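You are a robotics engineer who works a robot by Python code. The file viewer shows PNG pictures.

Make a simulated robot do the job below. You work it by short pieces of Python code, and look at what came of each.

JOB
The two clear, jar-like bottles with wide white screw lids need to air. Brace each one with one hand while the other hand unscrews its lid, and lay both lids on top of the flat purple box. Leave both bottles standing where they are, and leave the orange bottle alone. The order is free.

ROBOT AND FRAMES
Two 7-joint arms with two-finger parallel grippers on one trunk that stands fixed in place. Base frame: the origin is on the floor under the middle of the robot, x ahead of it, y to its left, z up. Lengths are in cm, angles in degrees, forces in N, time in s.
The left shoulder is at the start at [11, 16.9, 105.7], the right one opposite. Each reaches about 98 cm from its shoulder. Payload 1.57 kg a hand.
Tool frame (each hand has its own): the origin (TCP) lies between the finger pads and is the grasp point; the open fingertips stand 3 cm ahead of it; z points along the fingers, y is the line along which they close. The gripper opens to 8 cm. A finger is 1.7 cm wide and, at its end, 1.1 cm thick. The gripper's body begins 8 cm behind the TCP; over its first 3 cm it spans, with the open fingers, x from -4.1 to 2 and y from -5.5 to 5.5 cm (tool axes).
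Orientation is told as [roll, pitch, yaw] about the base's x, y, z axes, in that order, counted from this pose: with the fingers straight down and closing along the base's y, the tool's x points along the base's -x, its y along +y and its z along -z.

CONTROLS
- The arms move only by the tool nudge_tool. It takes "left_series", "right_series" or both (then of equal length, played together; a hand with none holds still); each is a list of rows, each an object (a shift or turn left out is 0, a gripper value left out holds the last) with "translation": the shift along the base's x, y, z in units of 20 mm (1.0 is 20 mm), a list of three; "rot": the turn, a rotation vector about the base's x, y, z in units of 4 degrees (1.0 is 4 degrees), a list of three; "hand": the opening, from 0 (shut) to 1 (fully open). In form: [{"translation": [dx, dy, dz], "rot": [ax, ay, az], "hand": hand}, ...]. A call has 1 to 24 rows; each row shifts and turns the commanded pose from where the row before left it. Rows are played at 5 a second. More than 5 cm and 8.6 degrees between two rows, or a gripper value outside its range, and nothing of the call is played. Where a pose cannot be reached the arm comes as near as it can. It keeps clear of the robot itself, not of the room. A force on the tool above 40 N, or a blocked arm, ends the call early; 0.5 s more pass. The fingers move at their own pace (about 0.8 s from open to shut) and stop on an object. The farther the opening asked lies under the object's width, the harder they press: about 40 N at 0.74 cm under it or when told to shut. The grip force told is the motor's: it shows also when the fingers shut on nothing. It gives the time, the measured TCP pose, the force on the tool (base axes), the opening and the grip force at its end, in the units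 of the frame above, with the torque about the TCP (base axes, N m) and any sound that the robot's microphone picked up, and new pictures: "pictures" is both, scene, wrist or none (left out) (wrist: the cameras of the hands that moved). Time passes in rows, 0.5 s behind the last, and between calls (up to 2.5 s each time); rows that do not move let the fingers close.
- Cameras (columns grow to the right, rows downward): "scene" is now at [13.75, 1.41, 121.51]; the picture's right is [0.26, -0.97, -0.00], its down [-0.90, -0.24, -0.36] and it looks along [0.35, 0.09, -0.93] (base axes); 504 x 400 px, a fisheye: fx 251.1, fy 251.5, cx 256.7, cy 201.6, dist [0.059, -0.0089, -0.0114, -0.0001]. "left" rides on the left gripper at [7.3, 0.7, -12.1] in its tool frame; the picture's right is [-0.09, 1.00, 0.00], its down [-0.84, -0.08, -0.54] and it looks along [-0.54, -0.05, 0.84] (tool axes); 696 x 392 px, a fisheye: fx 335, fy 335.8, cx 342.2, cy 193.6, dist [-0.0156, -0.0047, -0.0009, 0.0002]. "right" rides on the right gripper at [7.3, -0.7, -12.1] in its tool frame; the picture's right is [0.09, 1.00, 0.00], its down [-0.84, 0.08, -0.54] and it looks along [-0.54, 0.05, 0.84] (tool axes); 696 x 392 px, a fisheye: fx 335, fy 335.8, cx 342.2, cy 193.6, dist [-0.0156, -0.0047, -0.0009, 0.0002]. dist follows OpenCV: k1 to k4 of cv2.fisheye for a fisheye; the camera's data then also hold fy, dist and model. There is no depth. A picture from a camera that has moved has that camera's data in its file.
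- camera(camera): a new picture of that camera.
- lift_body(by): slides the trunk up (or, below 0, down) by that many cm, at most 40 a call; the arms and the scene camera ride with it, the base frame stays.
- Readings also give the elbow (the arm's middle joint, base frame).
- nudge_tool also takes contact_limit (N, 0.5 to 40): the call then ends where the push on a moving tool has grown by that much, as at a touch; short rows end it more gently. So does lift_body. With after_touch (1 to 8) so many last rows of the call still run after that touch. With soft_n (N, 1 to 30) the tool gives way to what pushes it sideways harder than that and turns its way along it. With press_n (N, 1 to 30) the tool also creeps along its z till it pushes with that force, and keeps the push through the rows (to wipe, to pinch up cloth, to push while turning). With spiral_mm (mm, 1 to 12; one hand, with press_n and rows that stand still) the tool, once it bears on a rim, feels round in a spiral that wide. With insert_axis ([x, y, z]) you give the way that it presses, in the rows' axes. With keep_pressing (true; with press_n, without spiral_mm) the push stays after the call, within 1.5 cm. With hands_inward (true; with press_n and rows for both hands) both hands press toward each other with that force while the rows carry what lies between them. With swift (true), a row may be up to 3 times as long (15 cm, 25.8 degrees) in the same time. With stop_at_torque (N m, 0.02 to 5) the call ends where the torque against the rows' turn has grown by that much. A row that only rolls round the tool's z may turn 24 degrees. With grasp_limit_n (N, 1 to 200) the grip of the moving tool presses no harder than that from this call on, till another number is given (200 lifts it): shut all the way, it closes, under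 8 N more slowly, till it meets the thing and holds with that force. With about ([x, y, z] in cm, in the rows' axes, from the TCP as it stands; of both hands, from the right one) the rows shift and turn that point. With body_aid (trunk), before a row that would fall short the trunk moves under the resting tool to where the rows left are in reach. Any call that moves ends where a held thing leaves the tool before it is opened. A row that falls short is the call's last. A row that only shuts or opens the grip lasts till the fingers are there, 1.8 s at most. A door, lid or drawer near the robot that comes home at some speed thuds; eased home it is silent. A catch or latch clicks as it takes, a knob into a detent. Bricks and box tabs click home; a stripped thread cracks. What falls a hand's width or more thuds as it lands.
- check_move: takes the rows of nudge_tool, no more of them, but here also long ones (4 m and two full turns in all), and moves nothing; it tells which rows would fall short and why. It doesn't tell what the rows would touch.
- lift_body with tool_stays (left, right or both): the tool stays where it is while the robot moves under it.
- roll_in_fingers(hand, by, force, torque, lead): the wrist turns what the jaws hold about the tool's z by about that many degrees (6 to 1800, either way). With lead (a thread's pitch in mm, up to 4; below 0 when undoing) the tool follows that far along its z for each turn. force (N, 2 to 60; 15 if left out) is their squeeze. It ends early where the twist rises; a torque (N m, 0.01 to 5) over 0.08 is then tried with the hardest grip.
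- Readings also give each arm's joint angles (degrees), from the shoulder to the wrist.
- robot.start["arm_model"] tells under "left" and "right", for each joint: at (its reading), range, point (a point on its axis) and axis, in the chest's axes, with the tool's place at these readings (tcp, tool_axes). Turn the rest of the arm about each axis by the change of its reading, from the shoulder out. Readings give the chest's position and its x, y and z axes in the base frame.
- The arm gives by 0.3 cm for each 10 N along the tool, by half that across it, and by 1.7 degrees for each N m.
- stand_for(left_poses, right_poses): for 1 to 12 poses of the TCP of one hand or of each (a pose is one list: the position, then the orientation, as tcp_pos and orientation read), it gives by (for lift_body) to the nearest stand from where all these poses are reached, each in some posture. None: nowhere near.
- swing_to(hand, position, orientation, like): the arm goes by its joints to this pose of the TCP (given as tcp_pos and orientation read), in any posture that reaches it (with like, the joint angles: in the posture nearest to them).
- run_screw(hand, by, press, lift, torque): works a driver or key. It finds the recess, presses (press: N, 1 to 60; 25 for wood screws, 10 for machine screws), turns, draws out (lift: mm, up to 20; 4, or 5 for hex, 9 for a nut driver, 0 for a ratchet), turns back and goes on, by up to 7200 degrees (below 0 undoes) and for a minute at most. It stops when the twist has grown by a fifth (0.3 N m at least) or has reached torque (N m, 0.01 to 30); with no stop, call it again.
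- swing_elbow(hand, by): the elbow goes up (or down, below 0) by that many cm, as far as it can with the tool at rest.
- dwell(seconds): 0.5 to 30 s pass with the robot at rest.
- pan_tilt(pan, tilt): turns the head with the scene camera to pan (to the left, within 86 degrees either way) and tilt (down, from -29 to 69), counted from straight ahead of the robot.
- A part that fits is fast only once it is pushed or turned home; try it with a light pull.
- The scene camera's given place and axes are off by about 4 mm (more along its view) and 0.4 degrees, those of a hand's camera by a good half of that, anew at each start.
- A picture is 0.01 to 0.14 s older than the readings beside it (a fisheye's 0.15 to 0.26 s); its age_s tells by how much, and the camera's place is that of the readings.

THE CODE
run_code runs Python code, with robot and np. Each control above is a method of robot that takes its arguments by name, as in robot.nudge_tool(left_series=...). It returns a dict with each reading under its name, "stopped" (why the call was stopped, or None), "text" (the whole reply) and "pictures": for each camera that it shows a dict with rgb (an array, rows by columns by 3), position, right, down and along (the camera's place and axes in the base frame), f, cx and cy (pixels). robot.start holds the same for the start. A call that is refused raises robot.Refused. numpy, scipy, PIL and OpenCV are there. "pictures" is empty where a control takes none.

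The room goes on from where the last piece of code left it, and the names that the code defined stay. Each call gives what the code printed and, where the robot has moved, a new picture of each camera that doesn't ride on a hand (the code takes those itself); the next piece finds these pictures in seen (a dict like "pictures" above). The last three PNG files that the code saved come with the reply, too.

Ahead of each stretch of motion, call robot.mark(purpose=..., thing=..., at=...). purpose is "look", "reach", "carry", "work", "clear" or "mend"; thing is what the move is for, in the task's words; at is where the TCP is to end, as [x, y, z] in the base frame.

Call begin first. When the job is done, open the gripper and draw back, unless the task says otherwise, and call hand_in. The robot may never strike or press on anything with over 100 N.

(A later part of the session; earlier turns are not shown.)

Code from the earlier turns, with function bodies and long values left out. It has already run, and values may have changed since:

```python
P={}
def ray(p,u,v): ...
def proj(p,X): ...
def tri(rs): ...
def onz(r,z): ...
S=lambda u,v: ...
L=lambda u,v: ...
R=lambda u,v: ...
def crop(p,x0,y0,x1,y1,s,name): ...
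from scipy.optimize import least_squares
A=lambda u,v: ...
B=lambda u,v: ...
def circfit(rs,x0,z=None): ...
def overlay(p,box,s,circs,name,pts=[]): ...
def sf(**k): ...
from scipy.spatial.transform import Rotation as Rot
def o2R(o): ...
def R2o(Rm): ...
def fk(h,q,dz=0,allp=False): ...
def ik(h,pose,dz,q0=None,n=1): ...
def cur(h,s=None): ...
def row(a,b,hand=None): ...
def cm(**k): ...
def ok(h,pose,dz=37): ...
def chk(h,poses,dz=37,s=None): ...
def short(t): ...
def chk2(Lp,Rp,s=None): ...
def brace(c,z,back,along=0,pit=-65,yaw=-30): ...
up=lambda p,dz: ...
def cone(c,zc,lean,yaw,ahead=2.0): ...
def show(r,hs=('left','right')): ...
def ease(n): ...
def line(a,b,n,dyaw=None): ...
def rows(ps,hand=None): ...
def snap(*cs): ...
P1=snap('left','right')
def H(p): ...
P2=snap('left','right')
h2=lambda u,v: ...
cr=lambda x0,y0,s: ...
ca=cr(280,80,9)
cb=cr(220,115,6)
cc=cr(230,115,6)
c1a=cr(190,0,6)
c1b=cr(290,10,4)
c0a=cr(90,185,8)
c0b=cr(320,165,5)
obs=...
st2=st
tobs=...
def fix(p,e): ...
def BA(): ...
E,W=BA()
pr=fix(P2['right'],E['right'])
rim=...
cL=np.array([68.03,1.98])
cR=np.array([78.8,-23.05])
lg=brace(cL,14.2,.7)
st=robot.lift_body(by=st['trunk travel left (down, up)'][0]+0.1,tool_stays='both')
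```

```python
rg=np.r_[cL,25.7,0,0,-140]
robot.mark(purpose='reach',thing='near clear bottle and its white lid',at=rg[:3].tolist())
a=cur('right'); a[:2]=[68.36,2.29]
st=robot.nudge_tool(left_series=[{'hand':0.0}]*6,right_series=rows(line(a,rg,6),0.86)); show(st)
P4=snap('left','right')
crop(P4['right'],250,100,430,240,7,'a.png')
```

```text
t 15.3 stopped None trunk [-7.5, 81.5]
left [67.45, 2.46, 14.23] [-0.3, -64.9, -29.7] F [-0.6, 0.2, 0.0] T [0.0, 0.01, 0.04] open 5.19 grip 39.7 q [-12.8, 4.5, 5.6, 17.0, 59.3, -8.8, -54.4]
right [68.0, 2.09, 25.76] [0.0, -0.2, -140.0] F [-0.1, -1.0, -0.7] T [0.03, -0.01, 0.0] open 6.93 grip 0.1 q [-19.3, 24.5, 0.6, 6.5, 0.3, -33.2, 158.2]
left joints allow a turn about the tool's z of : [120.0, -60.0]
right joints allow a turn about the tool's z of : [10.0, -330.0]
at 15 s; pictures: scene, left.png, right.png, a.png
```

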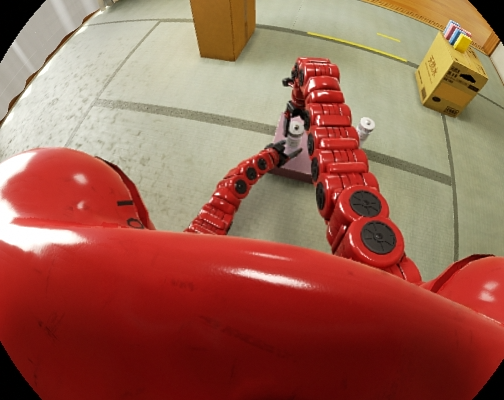

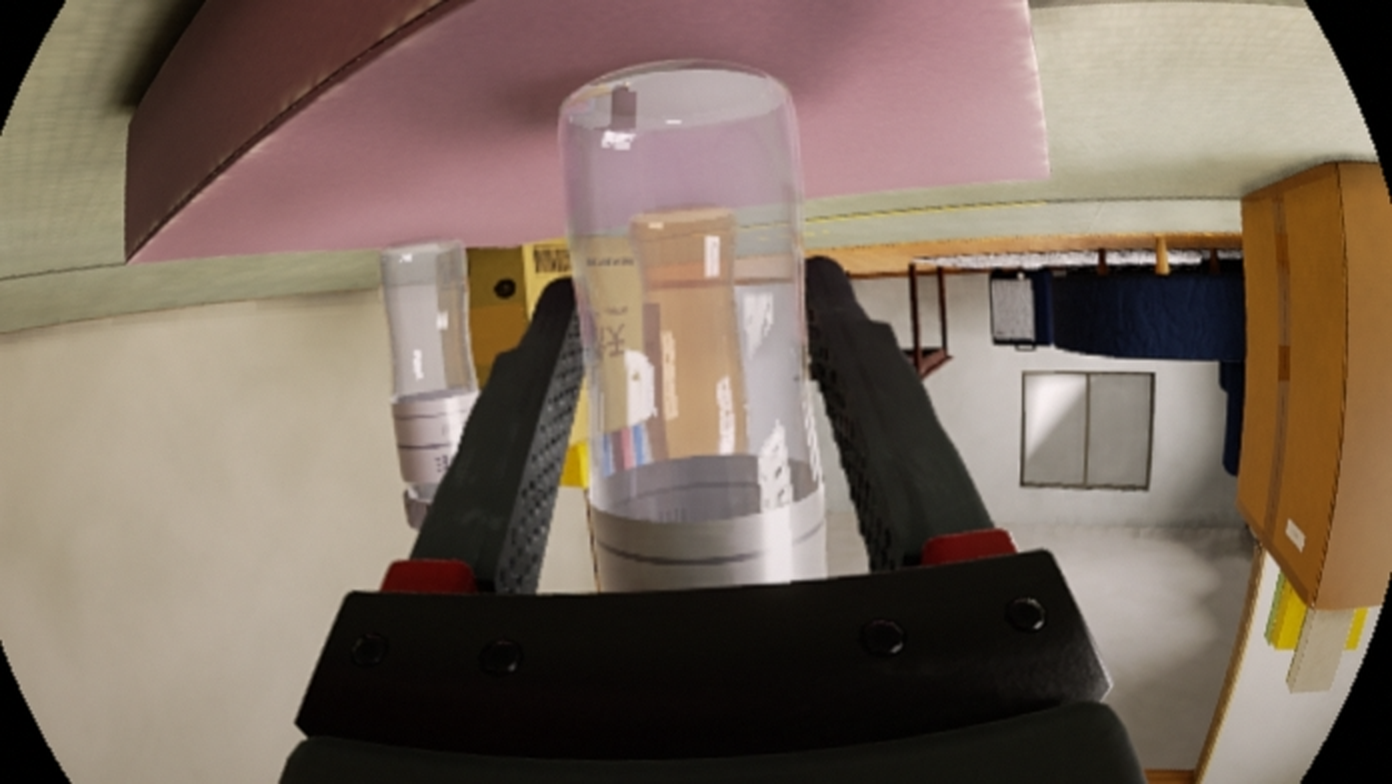

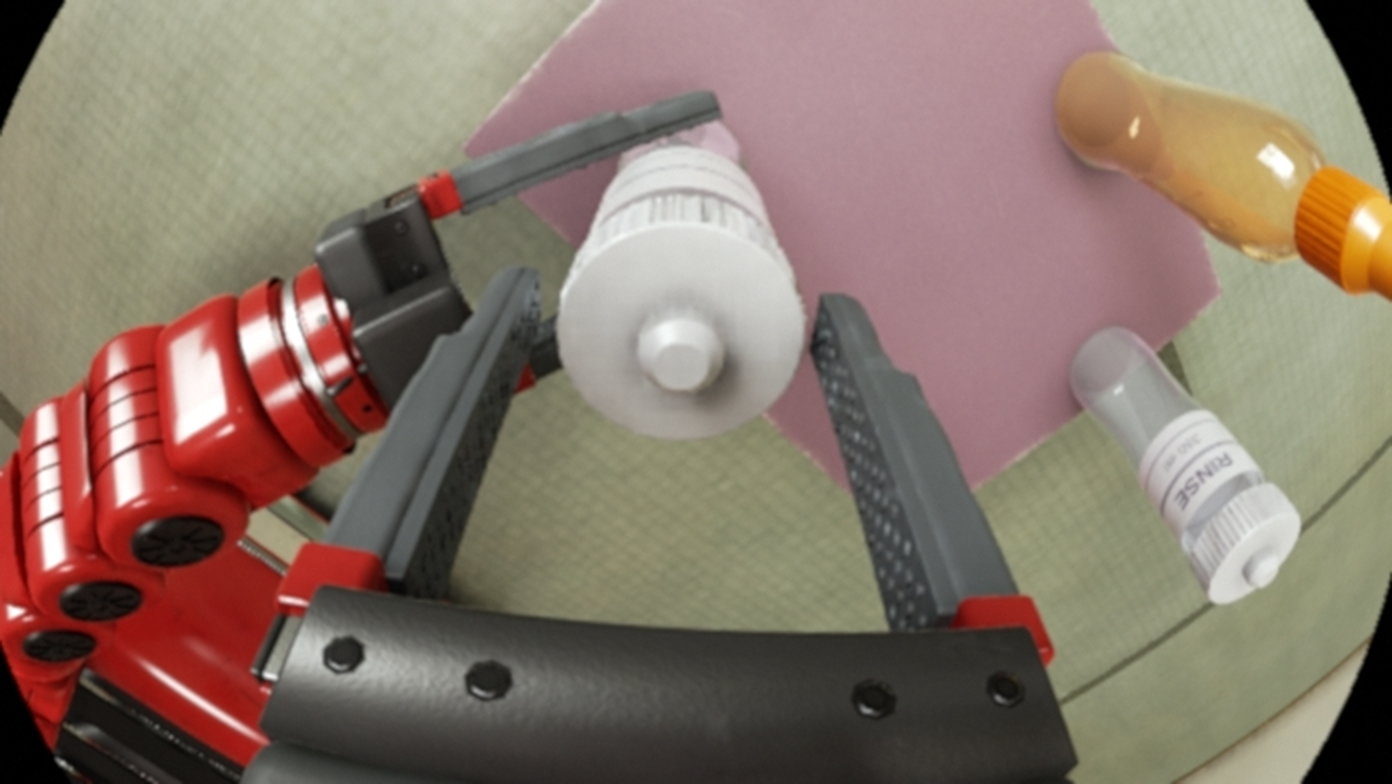

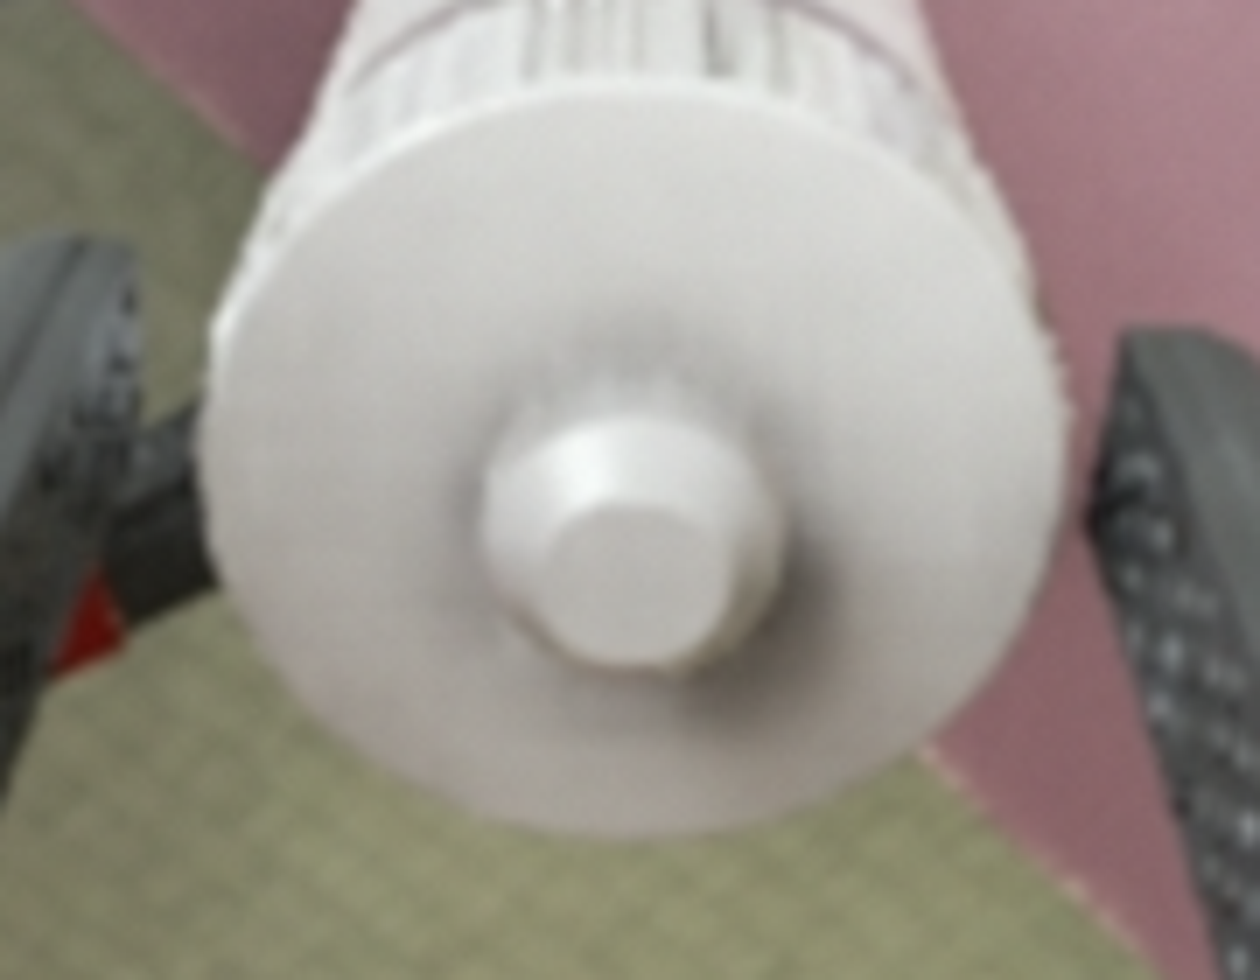

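```python
c4=cr(250,100,7); pr=fix(P4['right'],E['right'])
rim=[ray(pr,*c4(*p)) for p in [(197,460),(222,590),(310,715),(460,805),(630,838),(790,815),(930,735),(1035,595),(1068,450),(640,78),(420,130),(850,130)]]
print(circfit(rim,[68,2,24,2.8],24.66), onz(ray(pr,*c4(634,585)),25.85), cur('right'))
```

```text
(array([68.09,  1.97, 96.19,  2.76]), np.float64(0.016)) [68.14  1.98 25.85] [  68.      2.09   25.76    0.     -0.2  -140.  ]
at 15 s; pictures: none, as the robot has not moved
```

```python
robot.mark(purpose='work',thing='white lid of the near clear bottle',at=[68.1,1.98,25.8])
RS=[{'translation':[0.045,-0.05,0],'hand':0.0}]+[{'hand':0.0}]*3
st=robot.nudge_tool(right_series=RS); show(st)
def twist(degs,lead=0.3): return [{'translation':[0,0,lead*d/360/2],'rot':[0,0,d/4]} for d in degs]
st=robot.nudge_tool(right_series=twist([3,5,6,8]+[8.5]*8)); show(st)
P5=snap('left','right')
```

```text
t 16.5 stopped None trunk [-7.5, 81.5]
left [67.43, 2.42, 14.25] [-0.5, -64.7, -29.5] F [1.8, 0.5, 0.0] T [0.01, 0.1, 0.02] open 5.19 grip 39.8 q [-12.9, 4.5, 5.7, 17.0, 58.7, -8.9, -53.7]
right [68.17, 1.92, 25.66] [-0.1, -0.3, -139.9] F [-2.1, 0.3, 1.1] T [-0.03, 0.12, 0.02] open 5.57 grip 39.9 q [-19.2, 25.0, 0.6, 5.8, 0.3, -32.8, 157.9]
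left_mean force : [1.07, -0.45, 0.06]
right_mean force : [-1.15, 0.31, 0.02]
right joints allow a turn about the tool's z of : [10.0, -330.0]
t 19.4 stopped None trunk [-7.5, 81.5]
left [67.39, 2.42, 14.24] [-0.5, -64.7, -29.4] F [0.3, 1.8, -0.7] T [0.0, 0.06, 0.08] open 5.19 grip 39.8 q [-12.9, 4.5, 5.6, 16.9, 59.1, -8.8, -54.3]
right [68.28, 1.84, 25.81] [-0.2, 0.1, -50.4] F [-0.7, -0.2, 2.6] T [0.04, -0.01, -0.07] open 5.57 grip 39.6 q [-4.6, 27.9, -9.2, 0.7, -2.0, -29.0, 73.4]
right joints allow a turn about the tool's z of : [100.0, -240.0]
at 19 s; pictures: scene, left.png, right.png
```

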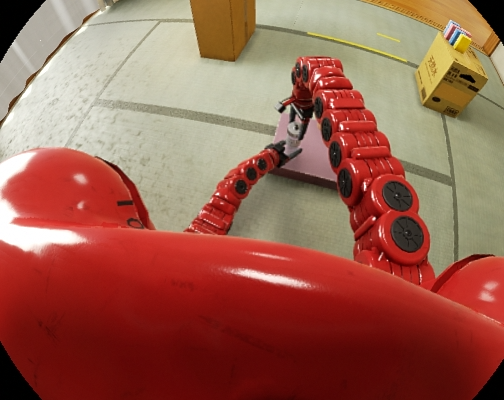

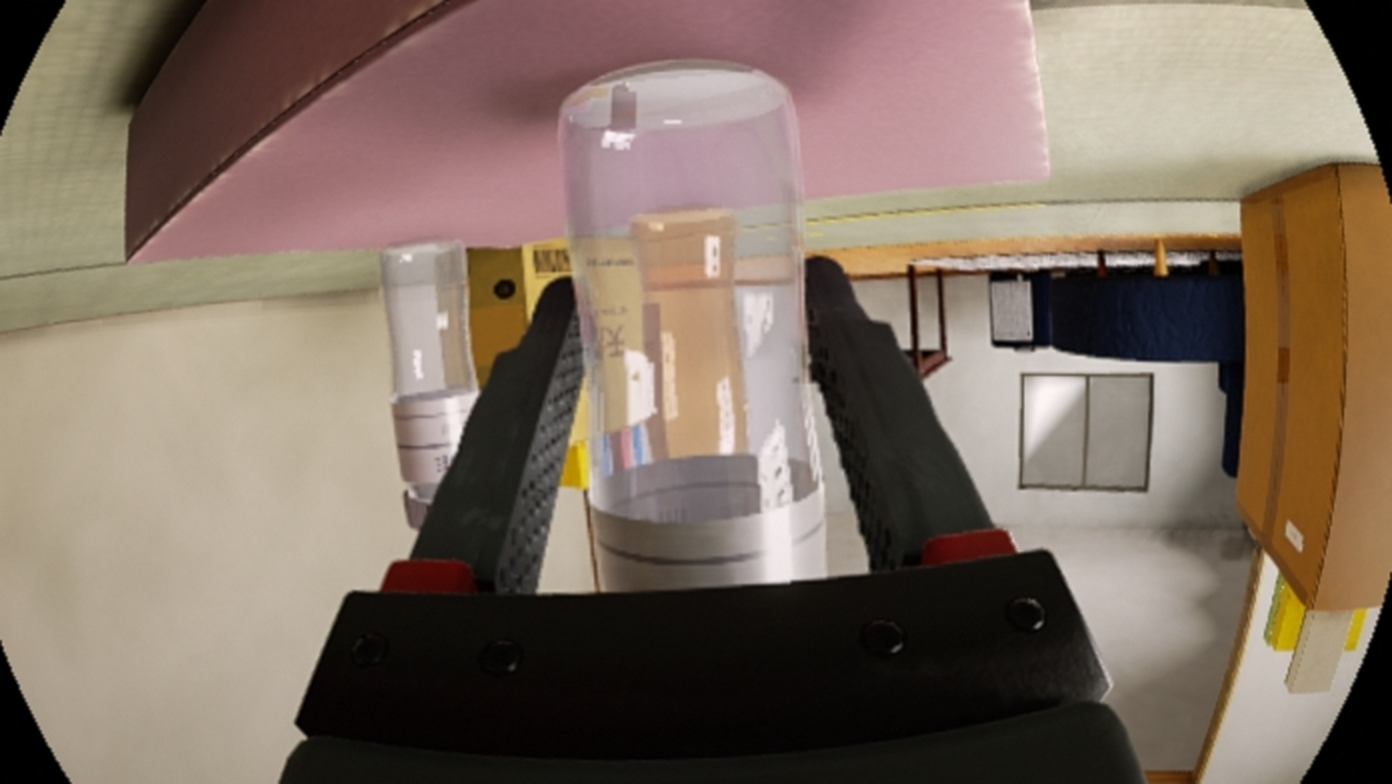

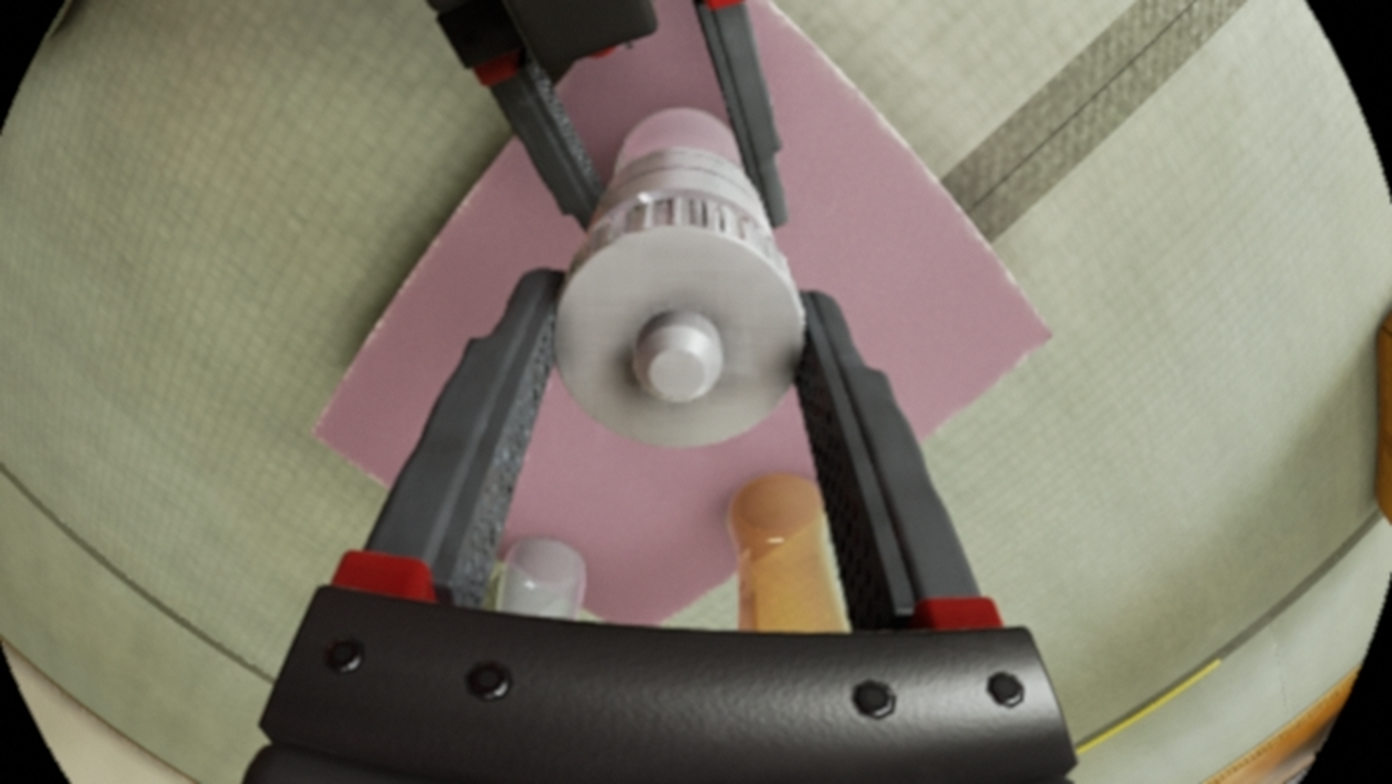

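```python
RS=twist([6,10]+[13]*15+[11,6],lead=0.45)
c=cm(right_series=RS); print(c)
try:
    st=robot.nudge_tool(right_series=RS,stop_at_torque=0.8); show(st)
    P6=snap('left','right')
except robot.Refused as e: print('refused',e)
```

```text
every row is in reach
t 24.3 stopped None trunk [-7.5, 81.5]
left [67.43, 2.42, 14.27] [0.0, -64.7, -29.9] F [-0.2, -0.8, 0.9] T [0.12, 0.1, 0.01] open 5.19 grip 39.9 q [-12.9, 4.5, 5.6, 16.9, 58.8, -8.8, -54.0]
right [68.11, 1.84, 26.15] [0.1, -0.2, 178.1] F [-0.6, 1.7, -0.6] T [0.01, 0.05, 0.04] open 5.57 grip 40.5 q [-3.1, 28.3, -10.3, 0.2, -1.8, -28.8, -154.3]
right joints allow a turn about the tool's z of : [330.0, -10.0]
at 24 s; pictures: scene, left.png, right.png
```

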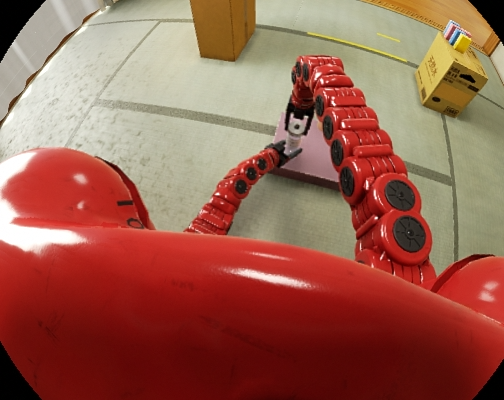

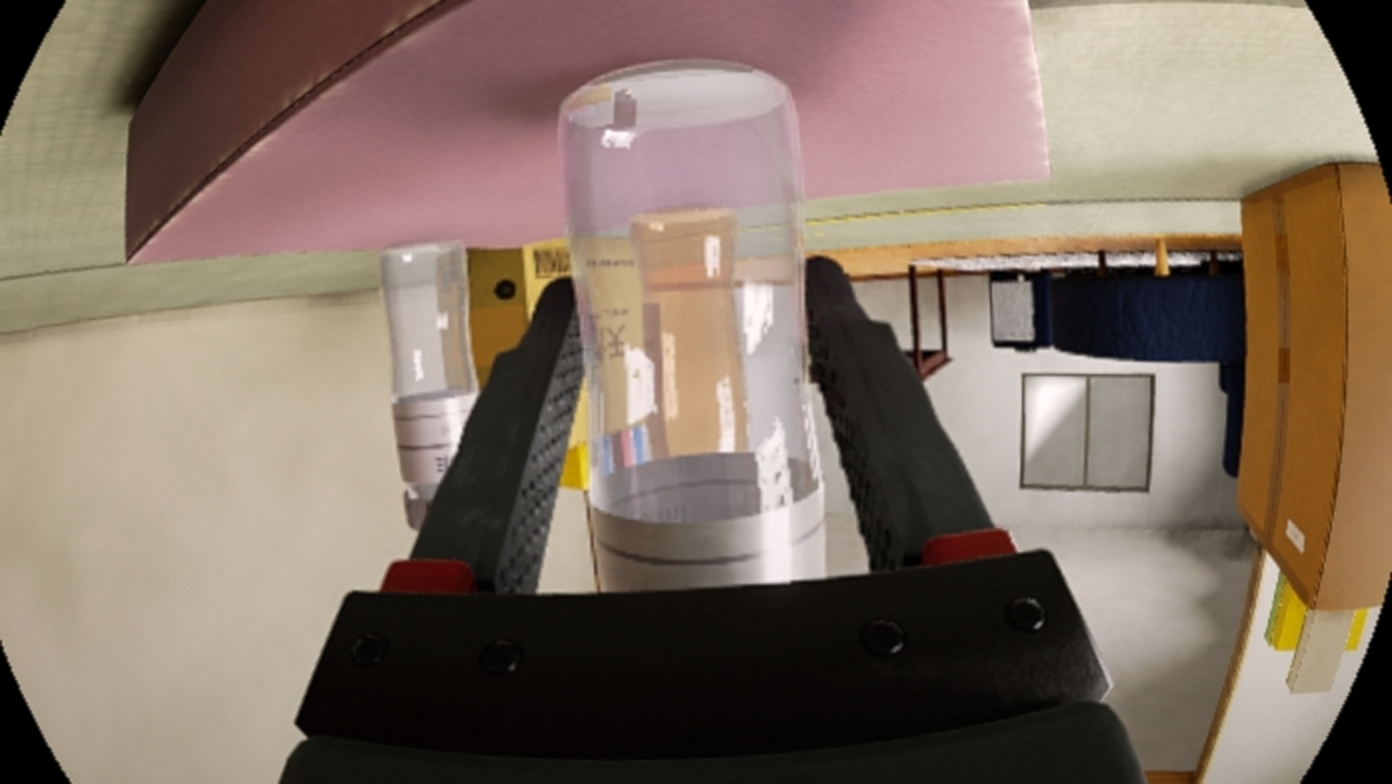

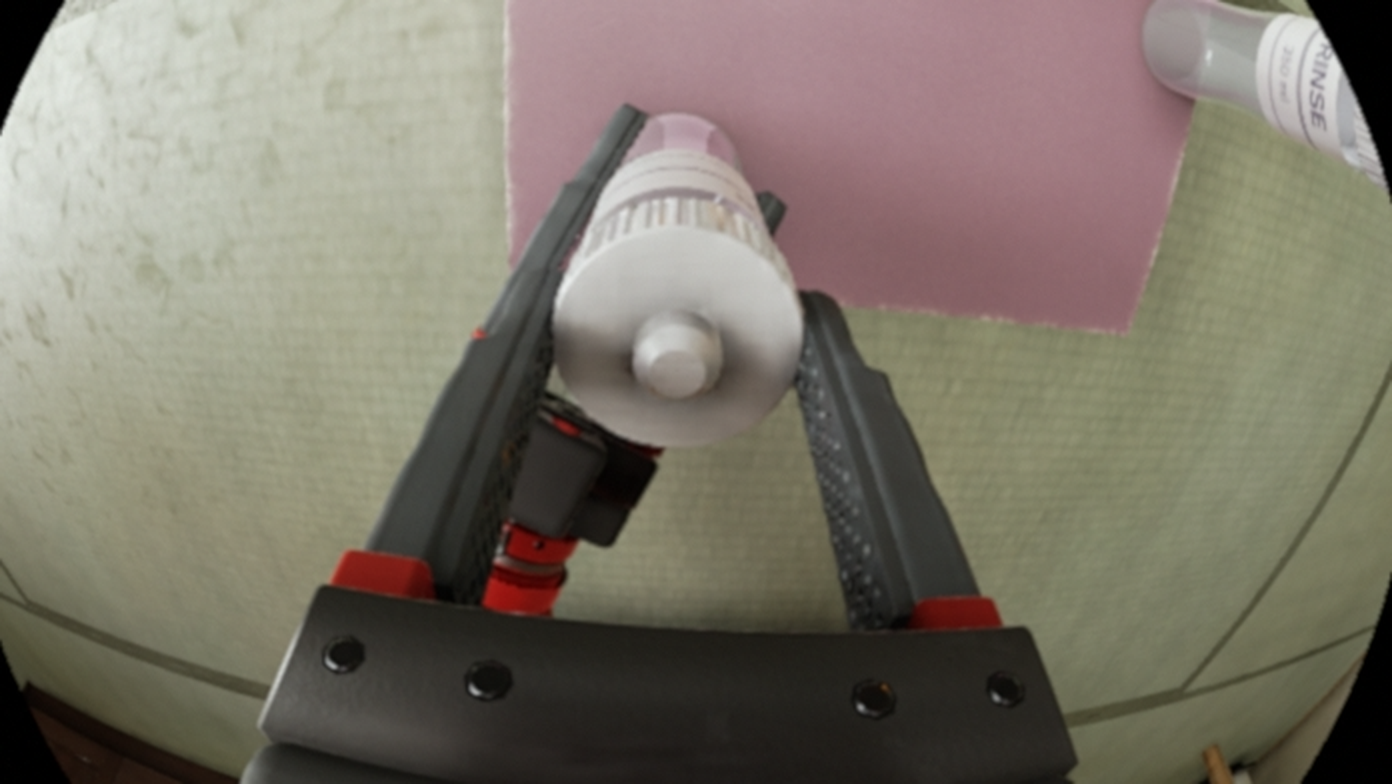

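```python
robot.mark(purpose='work',thing='white lid of the near clear bottle',at=[68.1,1.9,29.0])
def lifts(ds): return [{'translation':[0,0,d/2]} for d in ds]
st=robot.nudge_tool(right_series=lifts([.1]*5+[.2,.3,.4,.5,.5,.4]),contact_limit=4); show(st)
P7=snap('left','right')
```

```text
t 27.1 stopped None trunk [-7.5, 81.5]
left [67.39, 2.42, 14.28] [-0.2, -64.9, -29.7] F [-0.4, 0.4, -0.8] T [-0.02, 0.01, 0.01] open 5.19 grip 40.1 q [-12.8, 4.5, 5.6, 16.9, 59.4, -8.8, -54.6]
right [68.18, 1.82, 29.01] [0.1, -0.2, 178.1] F [0.7, 0.1, 0.4] T [0.0, -0.02, 0.02] open 5.58 grip 39.9 q [1.9, 29.8, -13.7, -0.4, -0.4, -29.2, -152.4]
right joints allow a turn about the tool's z of : [330.0, -20.0]
at 27 s; pictures: scene, left.png, right.png
```

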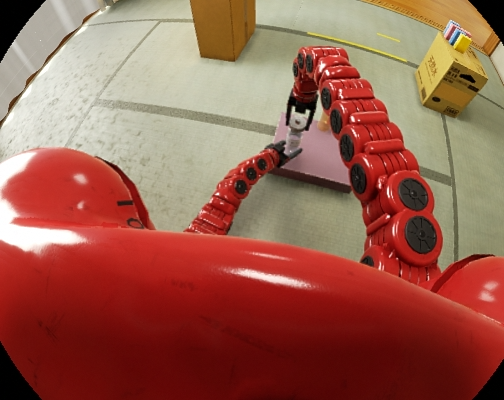

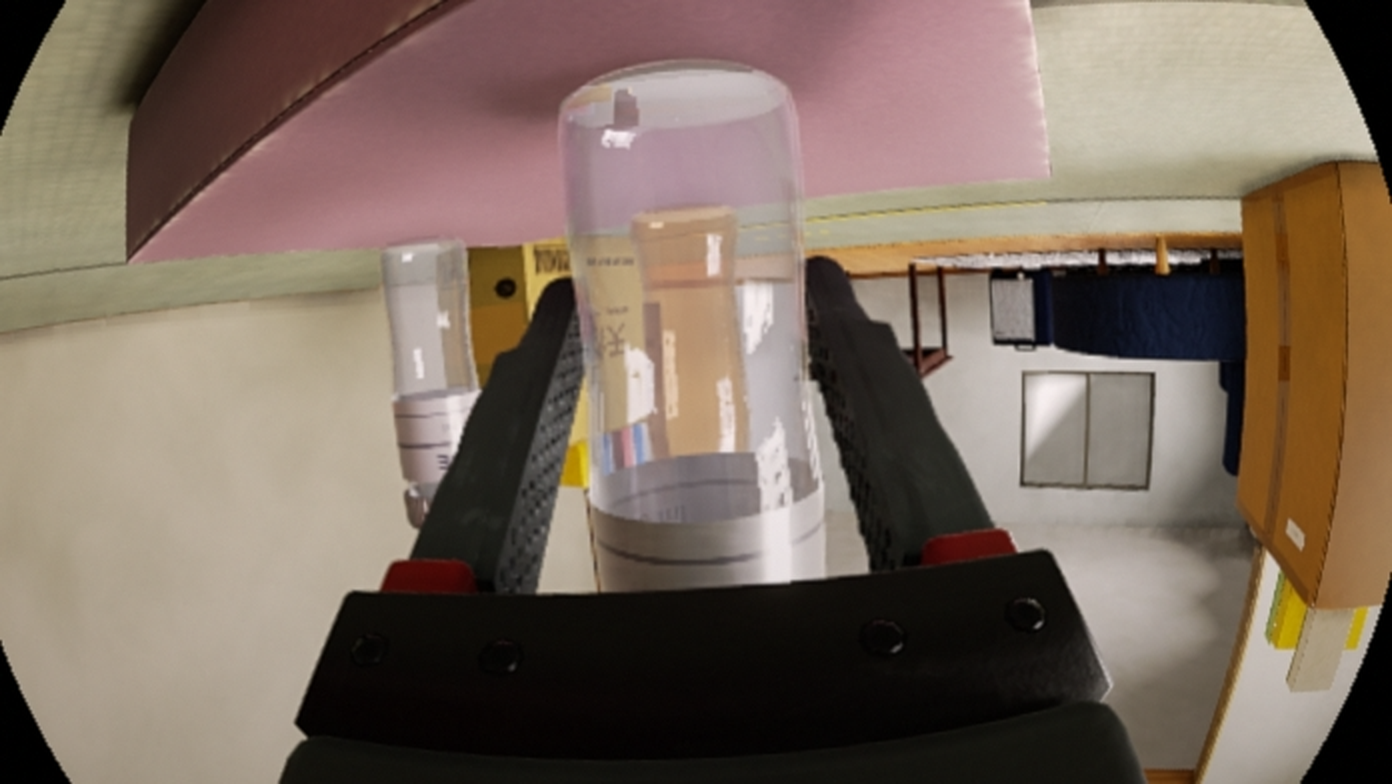

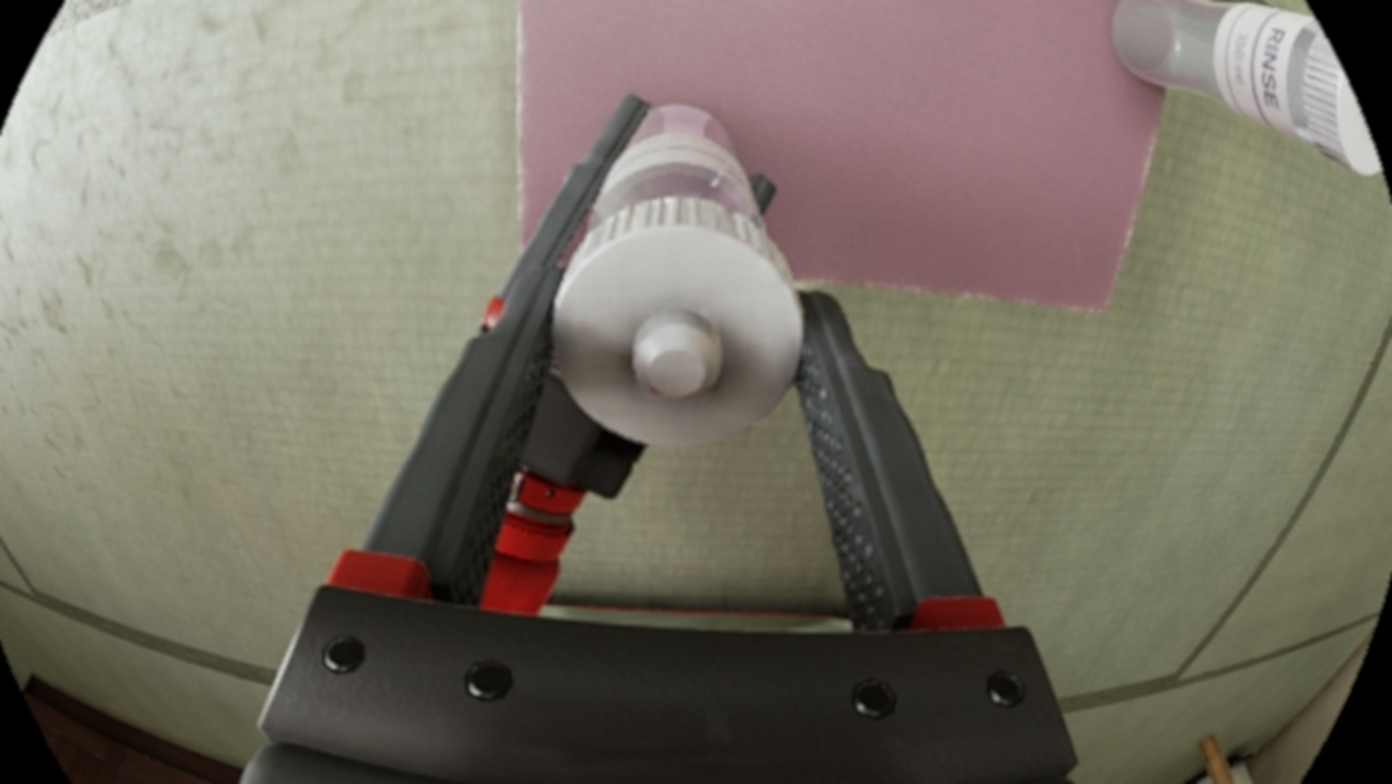

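```python
from math import comb
def bez(ctrl,n):
    C=np.array(ctrl,float); m=len(C)-1; t=np.linspace(0,1,400)
    B=sum(comb(m,i)*(t**i*(1-t)**(m-i))[:,None]*C[i] for i in range(m+1))
    d=np.diff(B,axis=0); s=np.r_[0,np.cumsum(np.hypot(np.linalg.norm(d[:,:3],axis=1)/3,np.linalg.norm(d[:,3:],axis=1)/8))]
    return [np.array([np.interp(u*s[-1],s,B[:,k]) for k in range(6)]) for u in ease(n)]
a=cur('right')
Rp=bez([a,[67.5,-8,30,0,0,140],[67.3,-13.5,30.5,0,0,100],[67.3,-13.5,19.6,0,0,60]],17)
lb=brace(cL,25.5,8.6)
Lp=line(cur('left'),lb,12)
LS=[{'hand':1.0}]*5+rows(Lp,1.0); RS=rows(Rp)
print(np.round(Rp,1)[::2]); c=cm(left_series=LS,right_series=RS); print(c)
if c.startswith('every'):
    robot.mark(purpose='carry',thing='first white lid to the purple box',at=[67.3,-13.5,10.7])
    st=robot.nudge_tool(left_series=LS,right_series=RS); show(st)
    by=max(st['trunk travel left (down, up)'][0],11.8-st['right_tcp_pos'][2])
    st=robot.lift_body(by=by); show(st)
    P8=snap('left','right')
```

```text
[[ 6.820e+01  1.800e+00  2.900e+01  1.000e-01 -2.000e-01  1.781e+02]
 [ 6.810e+01  3.000e-01  2.920e+01  1.000e-01 -2.000e-01  1.721e+02]
 [ 6.780e+01 -3.200e+00  2.940e+01  1.000e-01 -1.000e-01  1.566e+02]
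 [ 6.770e+01 -6.300e+00  2.940e+01  0.000e+00 -1.000e-01  1.405e+02]
 [ 6.750e+01 -9.000e+00  2.900e+01  0.000e+00 -0.000e+00  1.238e+02]
 [ 6.740e+01 -1.100e+01  2.780e+01  0.000e+00 -0.000e+00  1.068e+02]
 [ 6.730e+01 -1.250e+01  2.580e+01  0.000e+00 -0.000e+00  9.000e+01]
 [ 6.730e+01 -1.330e+01  2.290e+01  0.000e+00 -0.000e+00  7.370e+01]
 [ 6.730e+01 -1.350e+01  2.000e+01  0.000e+00 -0.000e+00  6.150e+01]]
every row is in reach
t 28.8 stopped stopped in row 7 (left hand): the arm was blocked (arm near the robot's body); the commanded pose is now the measured one trunk [-7.4, 81.6]
left [67.44, 2.31, 14.2] [-0.5, -64.8, -29.5] F [-0.3, -0.8, 0.1] T [0.01, 0.02, 0.02] open 7.99 grip 0.0 q [-13.0, 4.4, 5.8, 17.1, 58.8, -8.9, -53.4]
right [67.6, -4.95, 29.44] [0.1, 0.3, 148.3] F [0.1, 0.2, -0.2] T [0.01, 0.03, -0.01] open 5.57 grip 40.0 q [21.9, 32.3, -23.5, -3.4, 4.8, -27.0, -124.1]
left joints allow a turn about the tool's z of : [120.0, -60.0]
right joints allow a turn about the tool's z of : [310.0, -40.0]
stops so far : 1
stopped in row 7 (left hand) : the arm was blocked (arm near the robot's body); the commanded pose is now the measured one
t 29.7 stopped None trunk [-7.1, 81.9]
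left [67.4, 2.44, 13.91] [-0.5, -64.8, -29.7] F [0.4, -0.2, 0.3] T [-0.04, -0.03, 0.01] open 7.99 grip 0.1 q [-13.0, 4.4, 5.8, 17.2, 58.4, -8.9, -53.0]
right [67.73, -4.94, 29.17] [0.1, 0.3, 148.3] F [0.0, 1.2, 0.5] T [0.02, -0.01, 0.02] open 5.57 grip 40.1 q [21.8, 32.2, -23.4, -3.2, 4.5, -27.2, -124.2]
left hand out of reach, approached as far as the arm can : row 1 (row 1: the arm would meet the robot's body; short by 7.0 cm and 0.0 degrees)
stops so far : 1
at 30 s; pictures: scene, left.png, right.png
```

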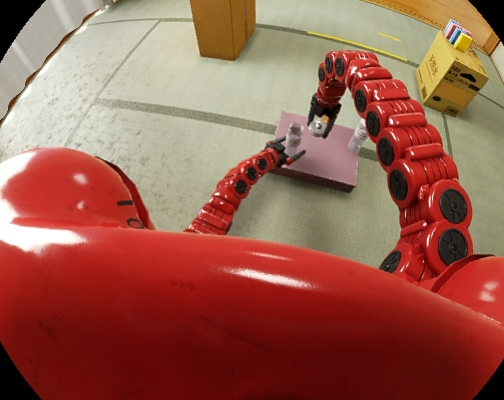

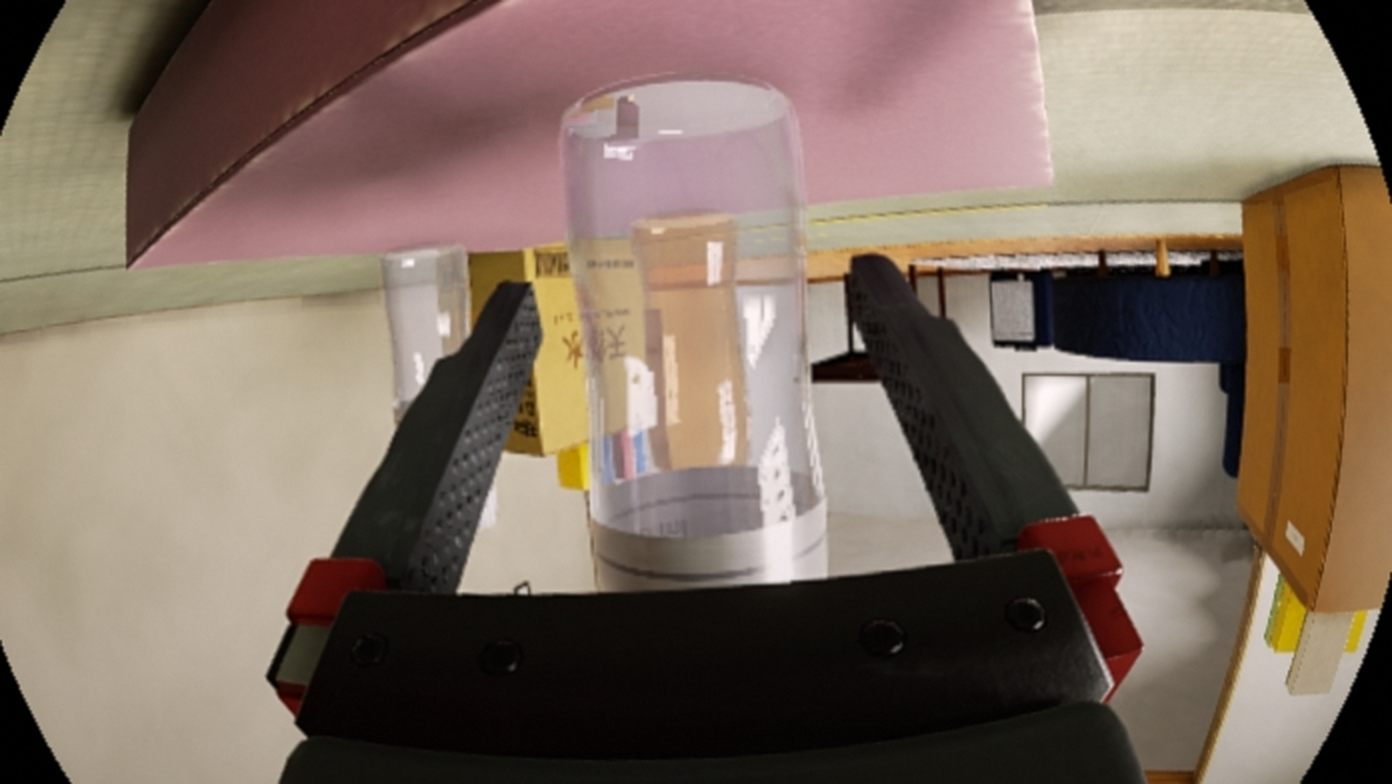

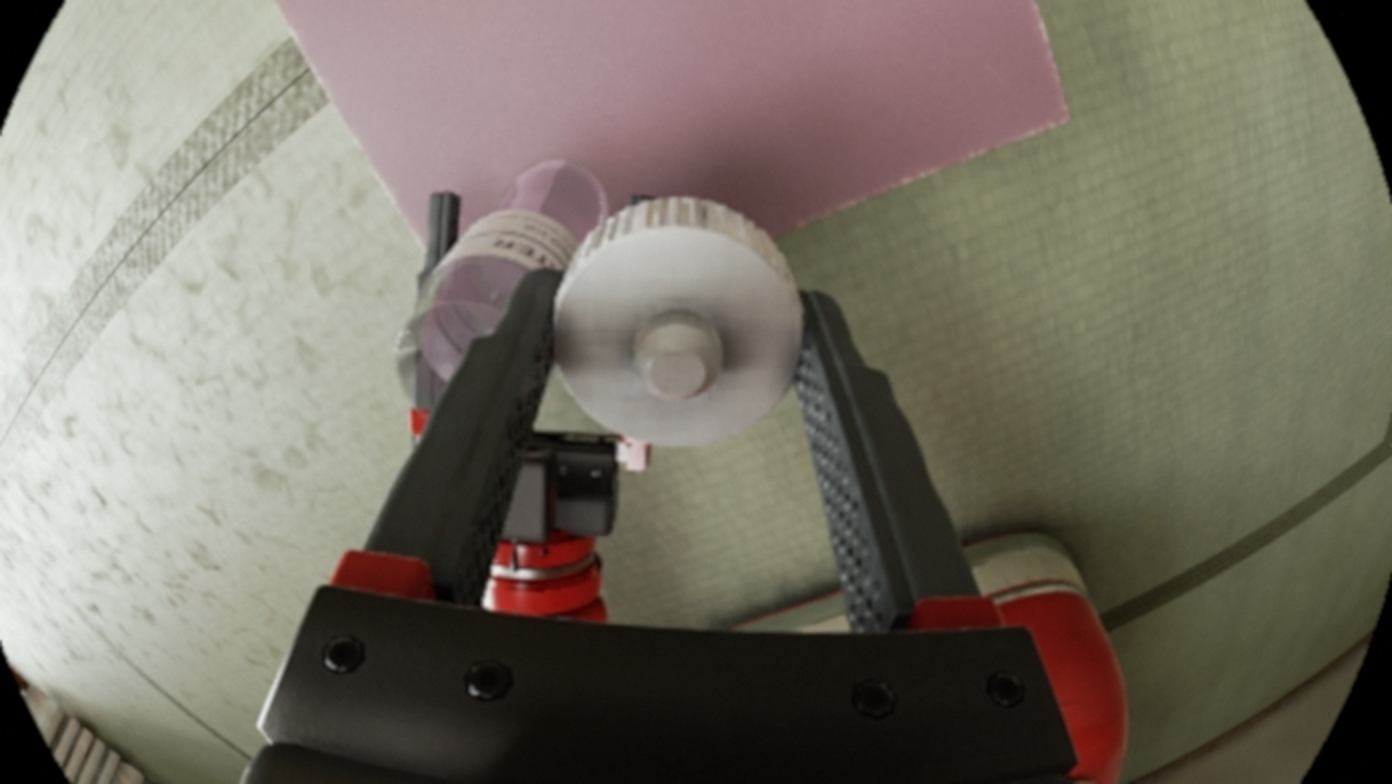

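```python
print(st['text'])
a=cur('left')
print(chk('left',[up(a,d) for d in (2,4,8,14)],dz=0))
print(chk('left',[brace(cL,14.2,.7,d) for d in (1,2,4,7)],dz=0))
print(chk('left',[brace(cL,14.2,.7+d) for d in (1,2,4,7)],dz=0))
print(chk('left',[up(a,-d) for d in (1,2,3)],dz=0))
pr=fix(P8['right'],E['right']); p1=fix(P1['right'],E['right'])
for z in (3,8,12): print(z,onz(H(pr)(1050,540),z),onz(H(pr)(800,603),z),onz(H(p1)(530,560),z))
```

```text
time_s: 29.7
left_tcp_pos: [67.4, 2.44, 13.91]
left_orientation: [-0.5, -64.8, -29.7]
left_force: [0.4, -0.2, 0.3]
left_ft_torque: [-0.04, -0.03, 0.01]
left_opening: 7.99
left_grasp_force: 0.1
left_joint angles: [-13.0, 4.4, 5.8, 17.2, 58.4, -8.9, -53.0]
left_elbow: [28.93, 17.49, 27.76]
left hand out of reach, approached as far as the arm can: row 1 (row 1: the arm would meet the robot's body; short by 7.0 cm and 0.0 degrees)
right_tcp_pos: [67.73, -4.94, 29.17]
right_orientation: [0.1, 0.3, 148.3]
right_force: [0.0, 1.2, 0.5]
right_ft_torque: [0.02, -0.01, 0.02]
right_opening: 5.57
right_grasp_force: 40.1
right_joint angles: [21.8, 32.2, -23.4, -3.2, 4.5, -27.2, -124.2]
right_elbow: [50.82, -12.42, 61.06]
trunk travel left (down, up): [-7.1, 81.9]
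chest position: [0.19, 0.13, 67.1]
chest axes: [[1.0, 0.0, -0.0029], [0.0, 1.0, 0.0], [0.0029, 0.0, 1.0]]
head pan, tilt: [14.9, 68.8]
stops so far: 1
every row is in reach
every row is in reach
every row is in reach
every row is in reach
3 [ 22.12 -20.26   3.  ] [27.    3.45  3.  ] [ 21.58 -20.17   3.  ]
8 [ 28.95 -18.7    8.  ] [33.19  1.88  8.  ] [ 26.76 -17.43   8.  ]
12 [ 34.41 -17.45  12.  ] [38.14  0.63 12.  ] [ 30.91 -15.25  12.  ]
at 30 s; pictures: scene
```

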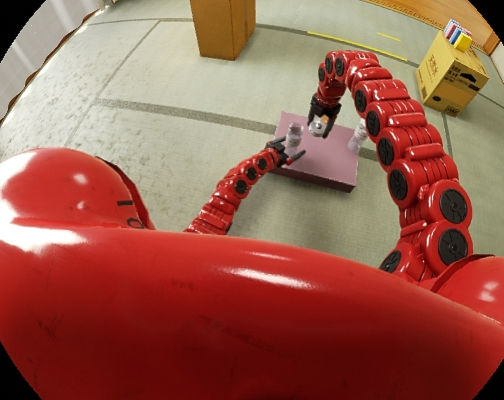

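```python
robot.mark(purpose='mend',thing='left elbow clear of the robot base, to leave the near bottle',at=st['left_tcp_pos'])
try:
    st=robot.swing_elbow(hand='left',by=10); show(st); print(st['left_elbow'])
except robot.Refused as e: print('refused',e)
for x in (65.8,66.3,66.8):
    print(x,chk('right',[[67,-13,27,0,0,100],[x,-14.5,10.7,0,0,60]],dz=0))
```

```text
t 31.9 stopped None trunk [-7.1, 81.9]
left [67.37, 2.43, 13.86] [-0.6, -64.8, -29.6] F [0.7, 0.2, 0.8] T [0.0, 0.01, 0.01] open 7.99 grip 0.0 q [-61.1, -0.2, 27.4, 11.8, 137.5, -1.9, -76.8]
right [67.6, -4.78, 29.11] [0.1, 0.2, 148.4] F [0.6, 0.0, 0.4] T [-0.02, 0.01, 0.03] open 5.57 grip 40.0 q [21.8, 32.2, -23.4, -3.2, 4.6, -27.1, -124.2]
left hand out of reach, approached as far as the arm can : row 1
stops so far : 1
[31.91, 21.18, 32.17]
65.8 every row is in reach
66.3 every row is in reach
66.8 every row is in reach
at 32 s; pictures: scene
```

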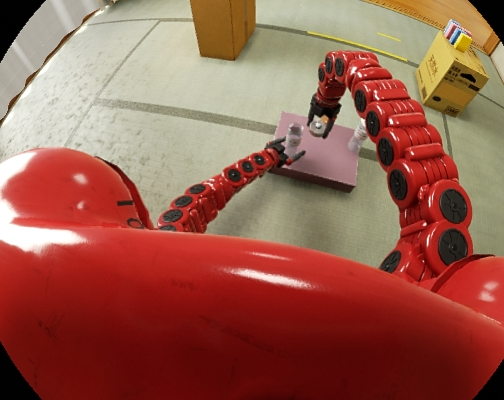

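```python
lb=brace(cL,28.5,2.5)
Lup=line(cur('left'),lb,12)
for z,back in [(18.3,1.3),(18.3,1.0),(18.3,.7),(18,1.3)]:
    lgR=brace(cR,z,back); lpR=brace(cR,z,back+5.5)
    print(z,back,chk('left',Lup[1:]+line(lb,up(lpR,8),8)[1:]+line(up(lpR,8),up(lgR,7.1),4)[1:],dz=0))
a=cur('right')
Rp=bez([a,[67,-12,30,0,0,120],[66.4,-14.5,26,0,0,85],[66.4,-14.5,11.6,0,0,60]],14)
print(np.round(Rp,1).tolist())
LS=rows(line(cur('left'),lb,14)); RS=rows(Rp)
print(cm(left_series=LS,right_series=RS), max(np.linalg.norm(r['rot'])*4 for r in RS))
```

```text
18.3 1.3 every row is in reach
18.3 1.0 every row is in reach
18.3 0.7 every row is in reach
18 1.3 every row is in reach
[[67.6, -4.8, 29.1, 0.1, 0.2, 148.4], [67.6, -5.2, 29.2, 0.1, 0.2, 146.8], [67.5, -6.3, 29.2, 0.1, 0.2, 142.0], [67.3, -8.0, 29.1, 0.1, 0.1, 133.7], [67.1, -9.5, 28.7, 0.0, 0.1, 125.2], [67.0, -10.8, 28.0, 0.0, 0.1, 116.5], [66.9, -11.8, 26.9, 0.0, 0.0, 107.9], [66.7, -12.7, 25.5, 0.0, 0.0, 99.5], [66.6, -13.3, 23.7, 0.0, 0.0, 91.5], [66.5, -13.8, 21.6, 0.0, 0.0, 83.9], [66.5, -14.2, 19.3, 0.0, 0.0, 76.8], [66.4, -14.4, 16.7, 0.0, 0.0, 70.3], [66.4, -14.5, 13.9, 0.0, 0.0, 64.3], [66.4, -14.5, 12.2, 0.0, 0.0, 61.0], [66.4, -14.5, 11.6, 0.0, 0.0, 60.0]]
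every row is in reach 8.637959007449934
at 32 s; pictures: scene
```

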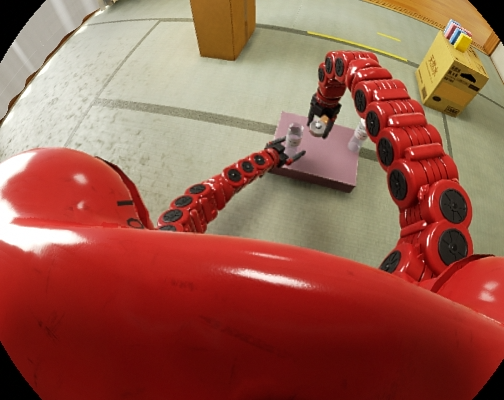

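```python
lb=brace(cL,25.5,7.5)
lgR=brace(cR,18.2,1.0); lpR=brace(cR,18.2,6.5)
print(chk('left',line(cur('left'),lb,10)[1:]+bez([lb,[57.5,-4,26,0,-65,-30],[62,-13,27,0,-65,-30],up(lpR,8)],10)[1:]+[up(lgR,7.1)],dz=0))
Rp=bez([cur('right'),[67,-12,30,0,0,120],[66.4,-14.5,26,0,0,85],[66.4,-14.5,11.7,0,0,55]],16)
LS=rows(line(cur('left'),lb,16)); RS=rows(Rp)
c=cm(left_series=LS,right_series=RS); print(c)
if c.startswith('every'):
    robot.mark(purpose='carry',thing='first white lid to the purple box',at=[66.4,-14.5,10.7])
    st=robot.nudge_tool(left_series=LS,right_series=RS); show(st); print(st['left_elbow'])
    if st['stopped'] is None and np.linalg.norm(cur('right')[:3]-[66.4,-14.5,11.7])<0.6:
        st=robot.nudge_tool(right_series=lifts([-.3,-.2]+[-.15]*8),contact_limit=3); show(st)
    P9=snap('left','right')
```

```text
every row is in reach
every row is in reach
t 36.6 stopped None trunk [-7.0, 82.0]
left [61.61, 5.71, 25.51] [-0.6, -64.8, -29.4] F [0.7, 0.1, -0.4] T [-0.01, -0.03, 0.03] open 7.99 grip 0.0 q [-17.8, -1.7, 27.5, 27.6, 47.7, -10.7, 8.6]
right [66.41, -14.66, 11.65] [-0.1, 0.0, 54.8] F [0.1, 0.7, -0.8] T [0.0, -0.07, 0.02] open 5.57 grip 40.2 q [14.4, 23.1, -10.6, 0.0, -7.9, -23.5, -46.5]
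left joints allow a turn about the tool's z of : [200.0, -40.0]
right joints allow a turn about the tool's z of : [230.0, -120.0]
stops so far : 1
[25.86, 28.03, 35.45]
t 38.3 stopped stopped in row 6 (right hand): the force on the tool changed by as much as was asked; the commanded pose now lies on the row's line, as far along as the tool got trunk [-7.1, 81.9]
left [61.54, 5.64, 25.54] [-0.4, -64.8, -29.6] F [0.0, 0.4, -0.7] T [0.01, 0.0, -0.02] open 7.99 grip 0.1 q [-17.7, -1.6, 27.6, 27.6, 47.8, -10.7, 8.5]
right [66.45, -14.63, 11.02] [0.0, -0.1, 54.8] F [0.4, -0.4, 1.7] T [0.03, 0.06, 0.01] open 5.57 grip 40.2 q [10.0, 22.6, -7.8, 0.7, -6.1, -23.7, -48.3]
right joints allow a turn about the tool's z of : [220.0, -120.0]
stops so far : 1
stopped in row 6 (right hand) : the force on the tool changed by as much as was asked; the commanded pose now lies on the row's line, as far along as the tool got
at 38 s; pictures: scene, left.png, right.png
```

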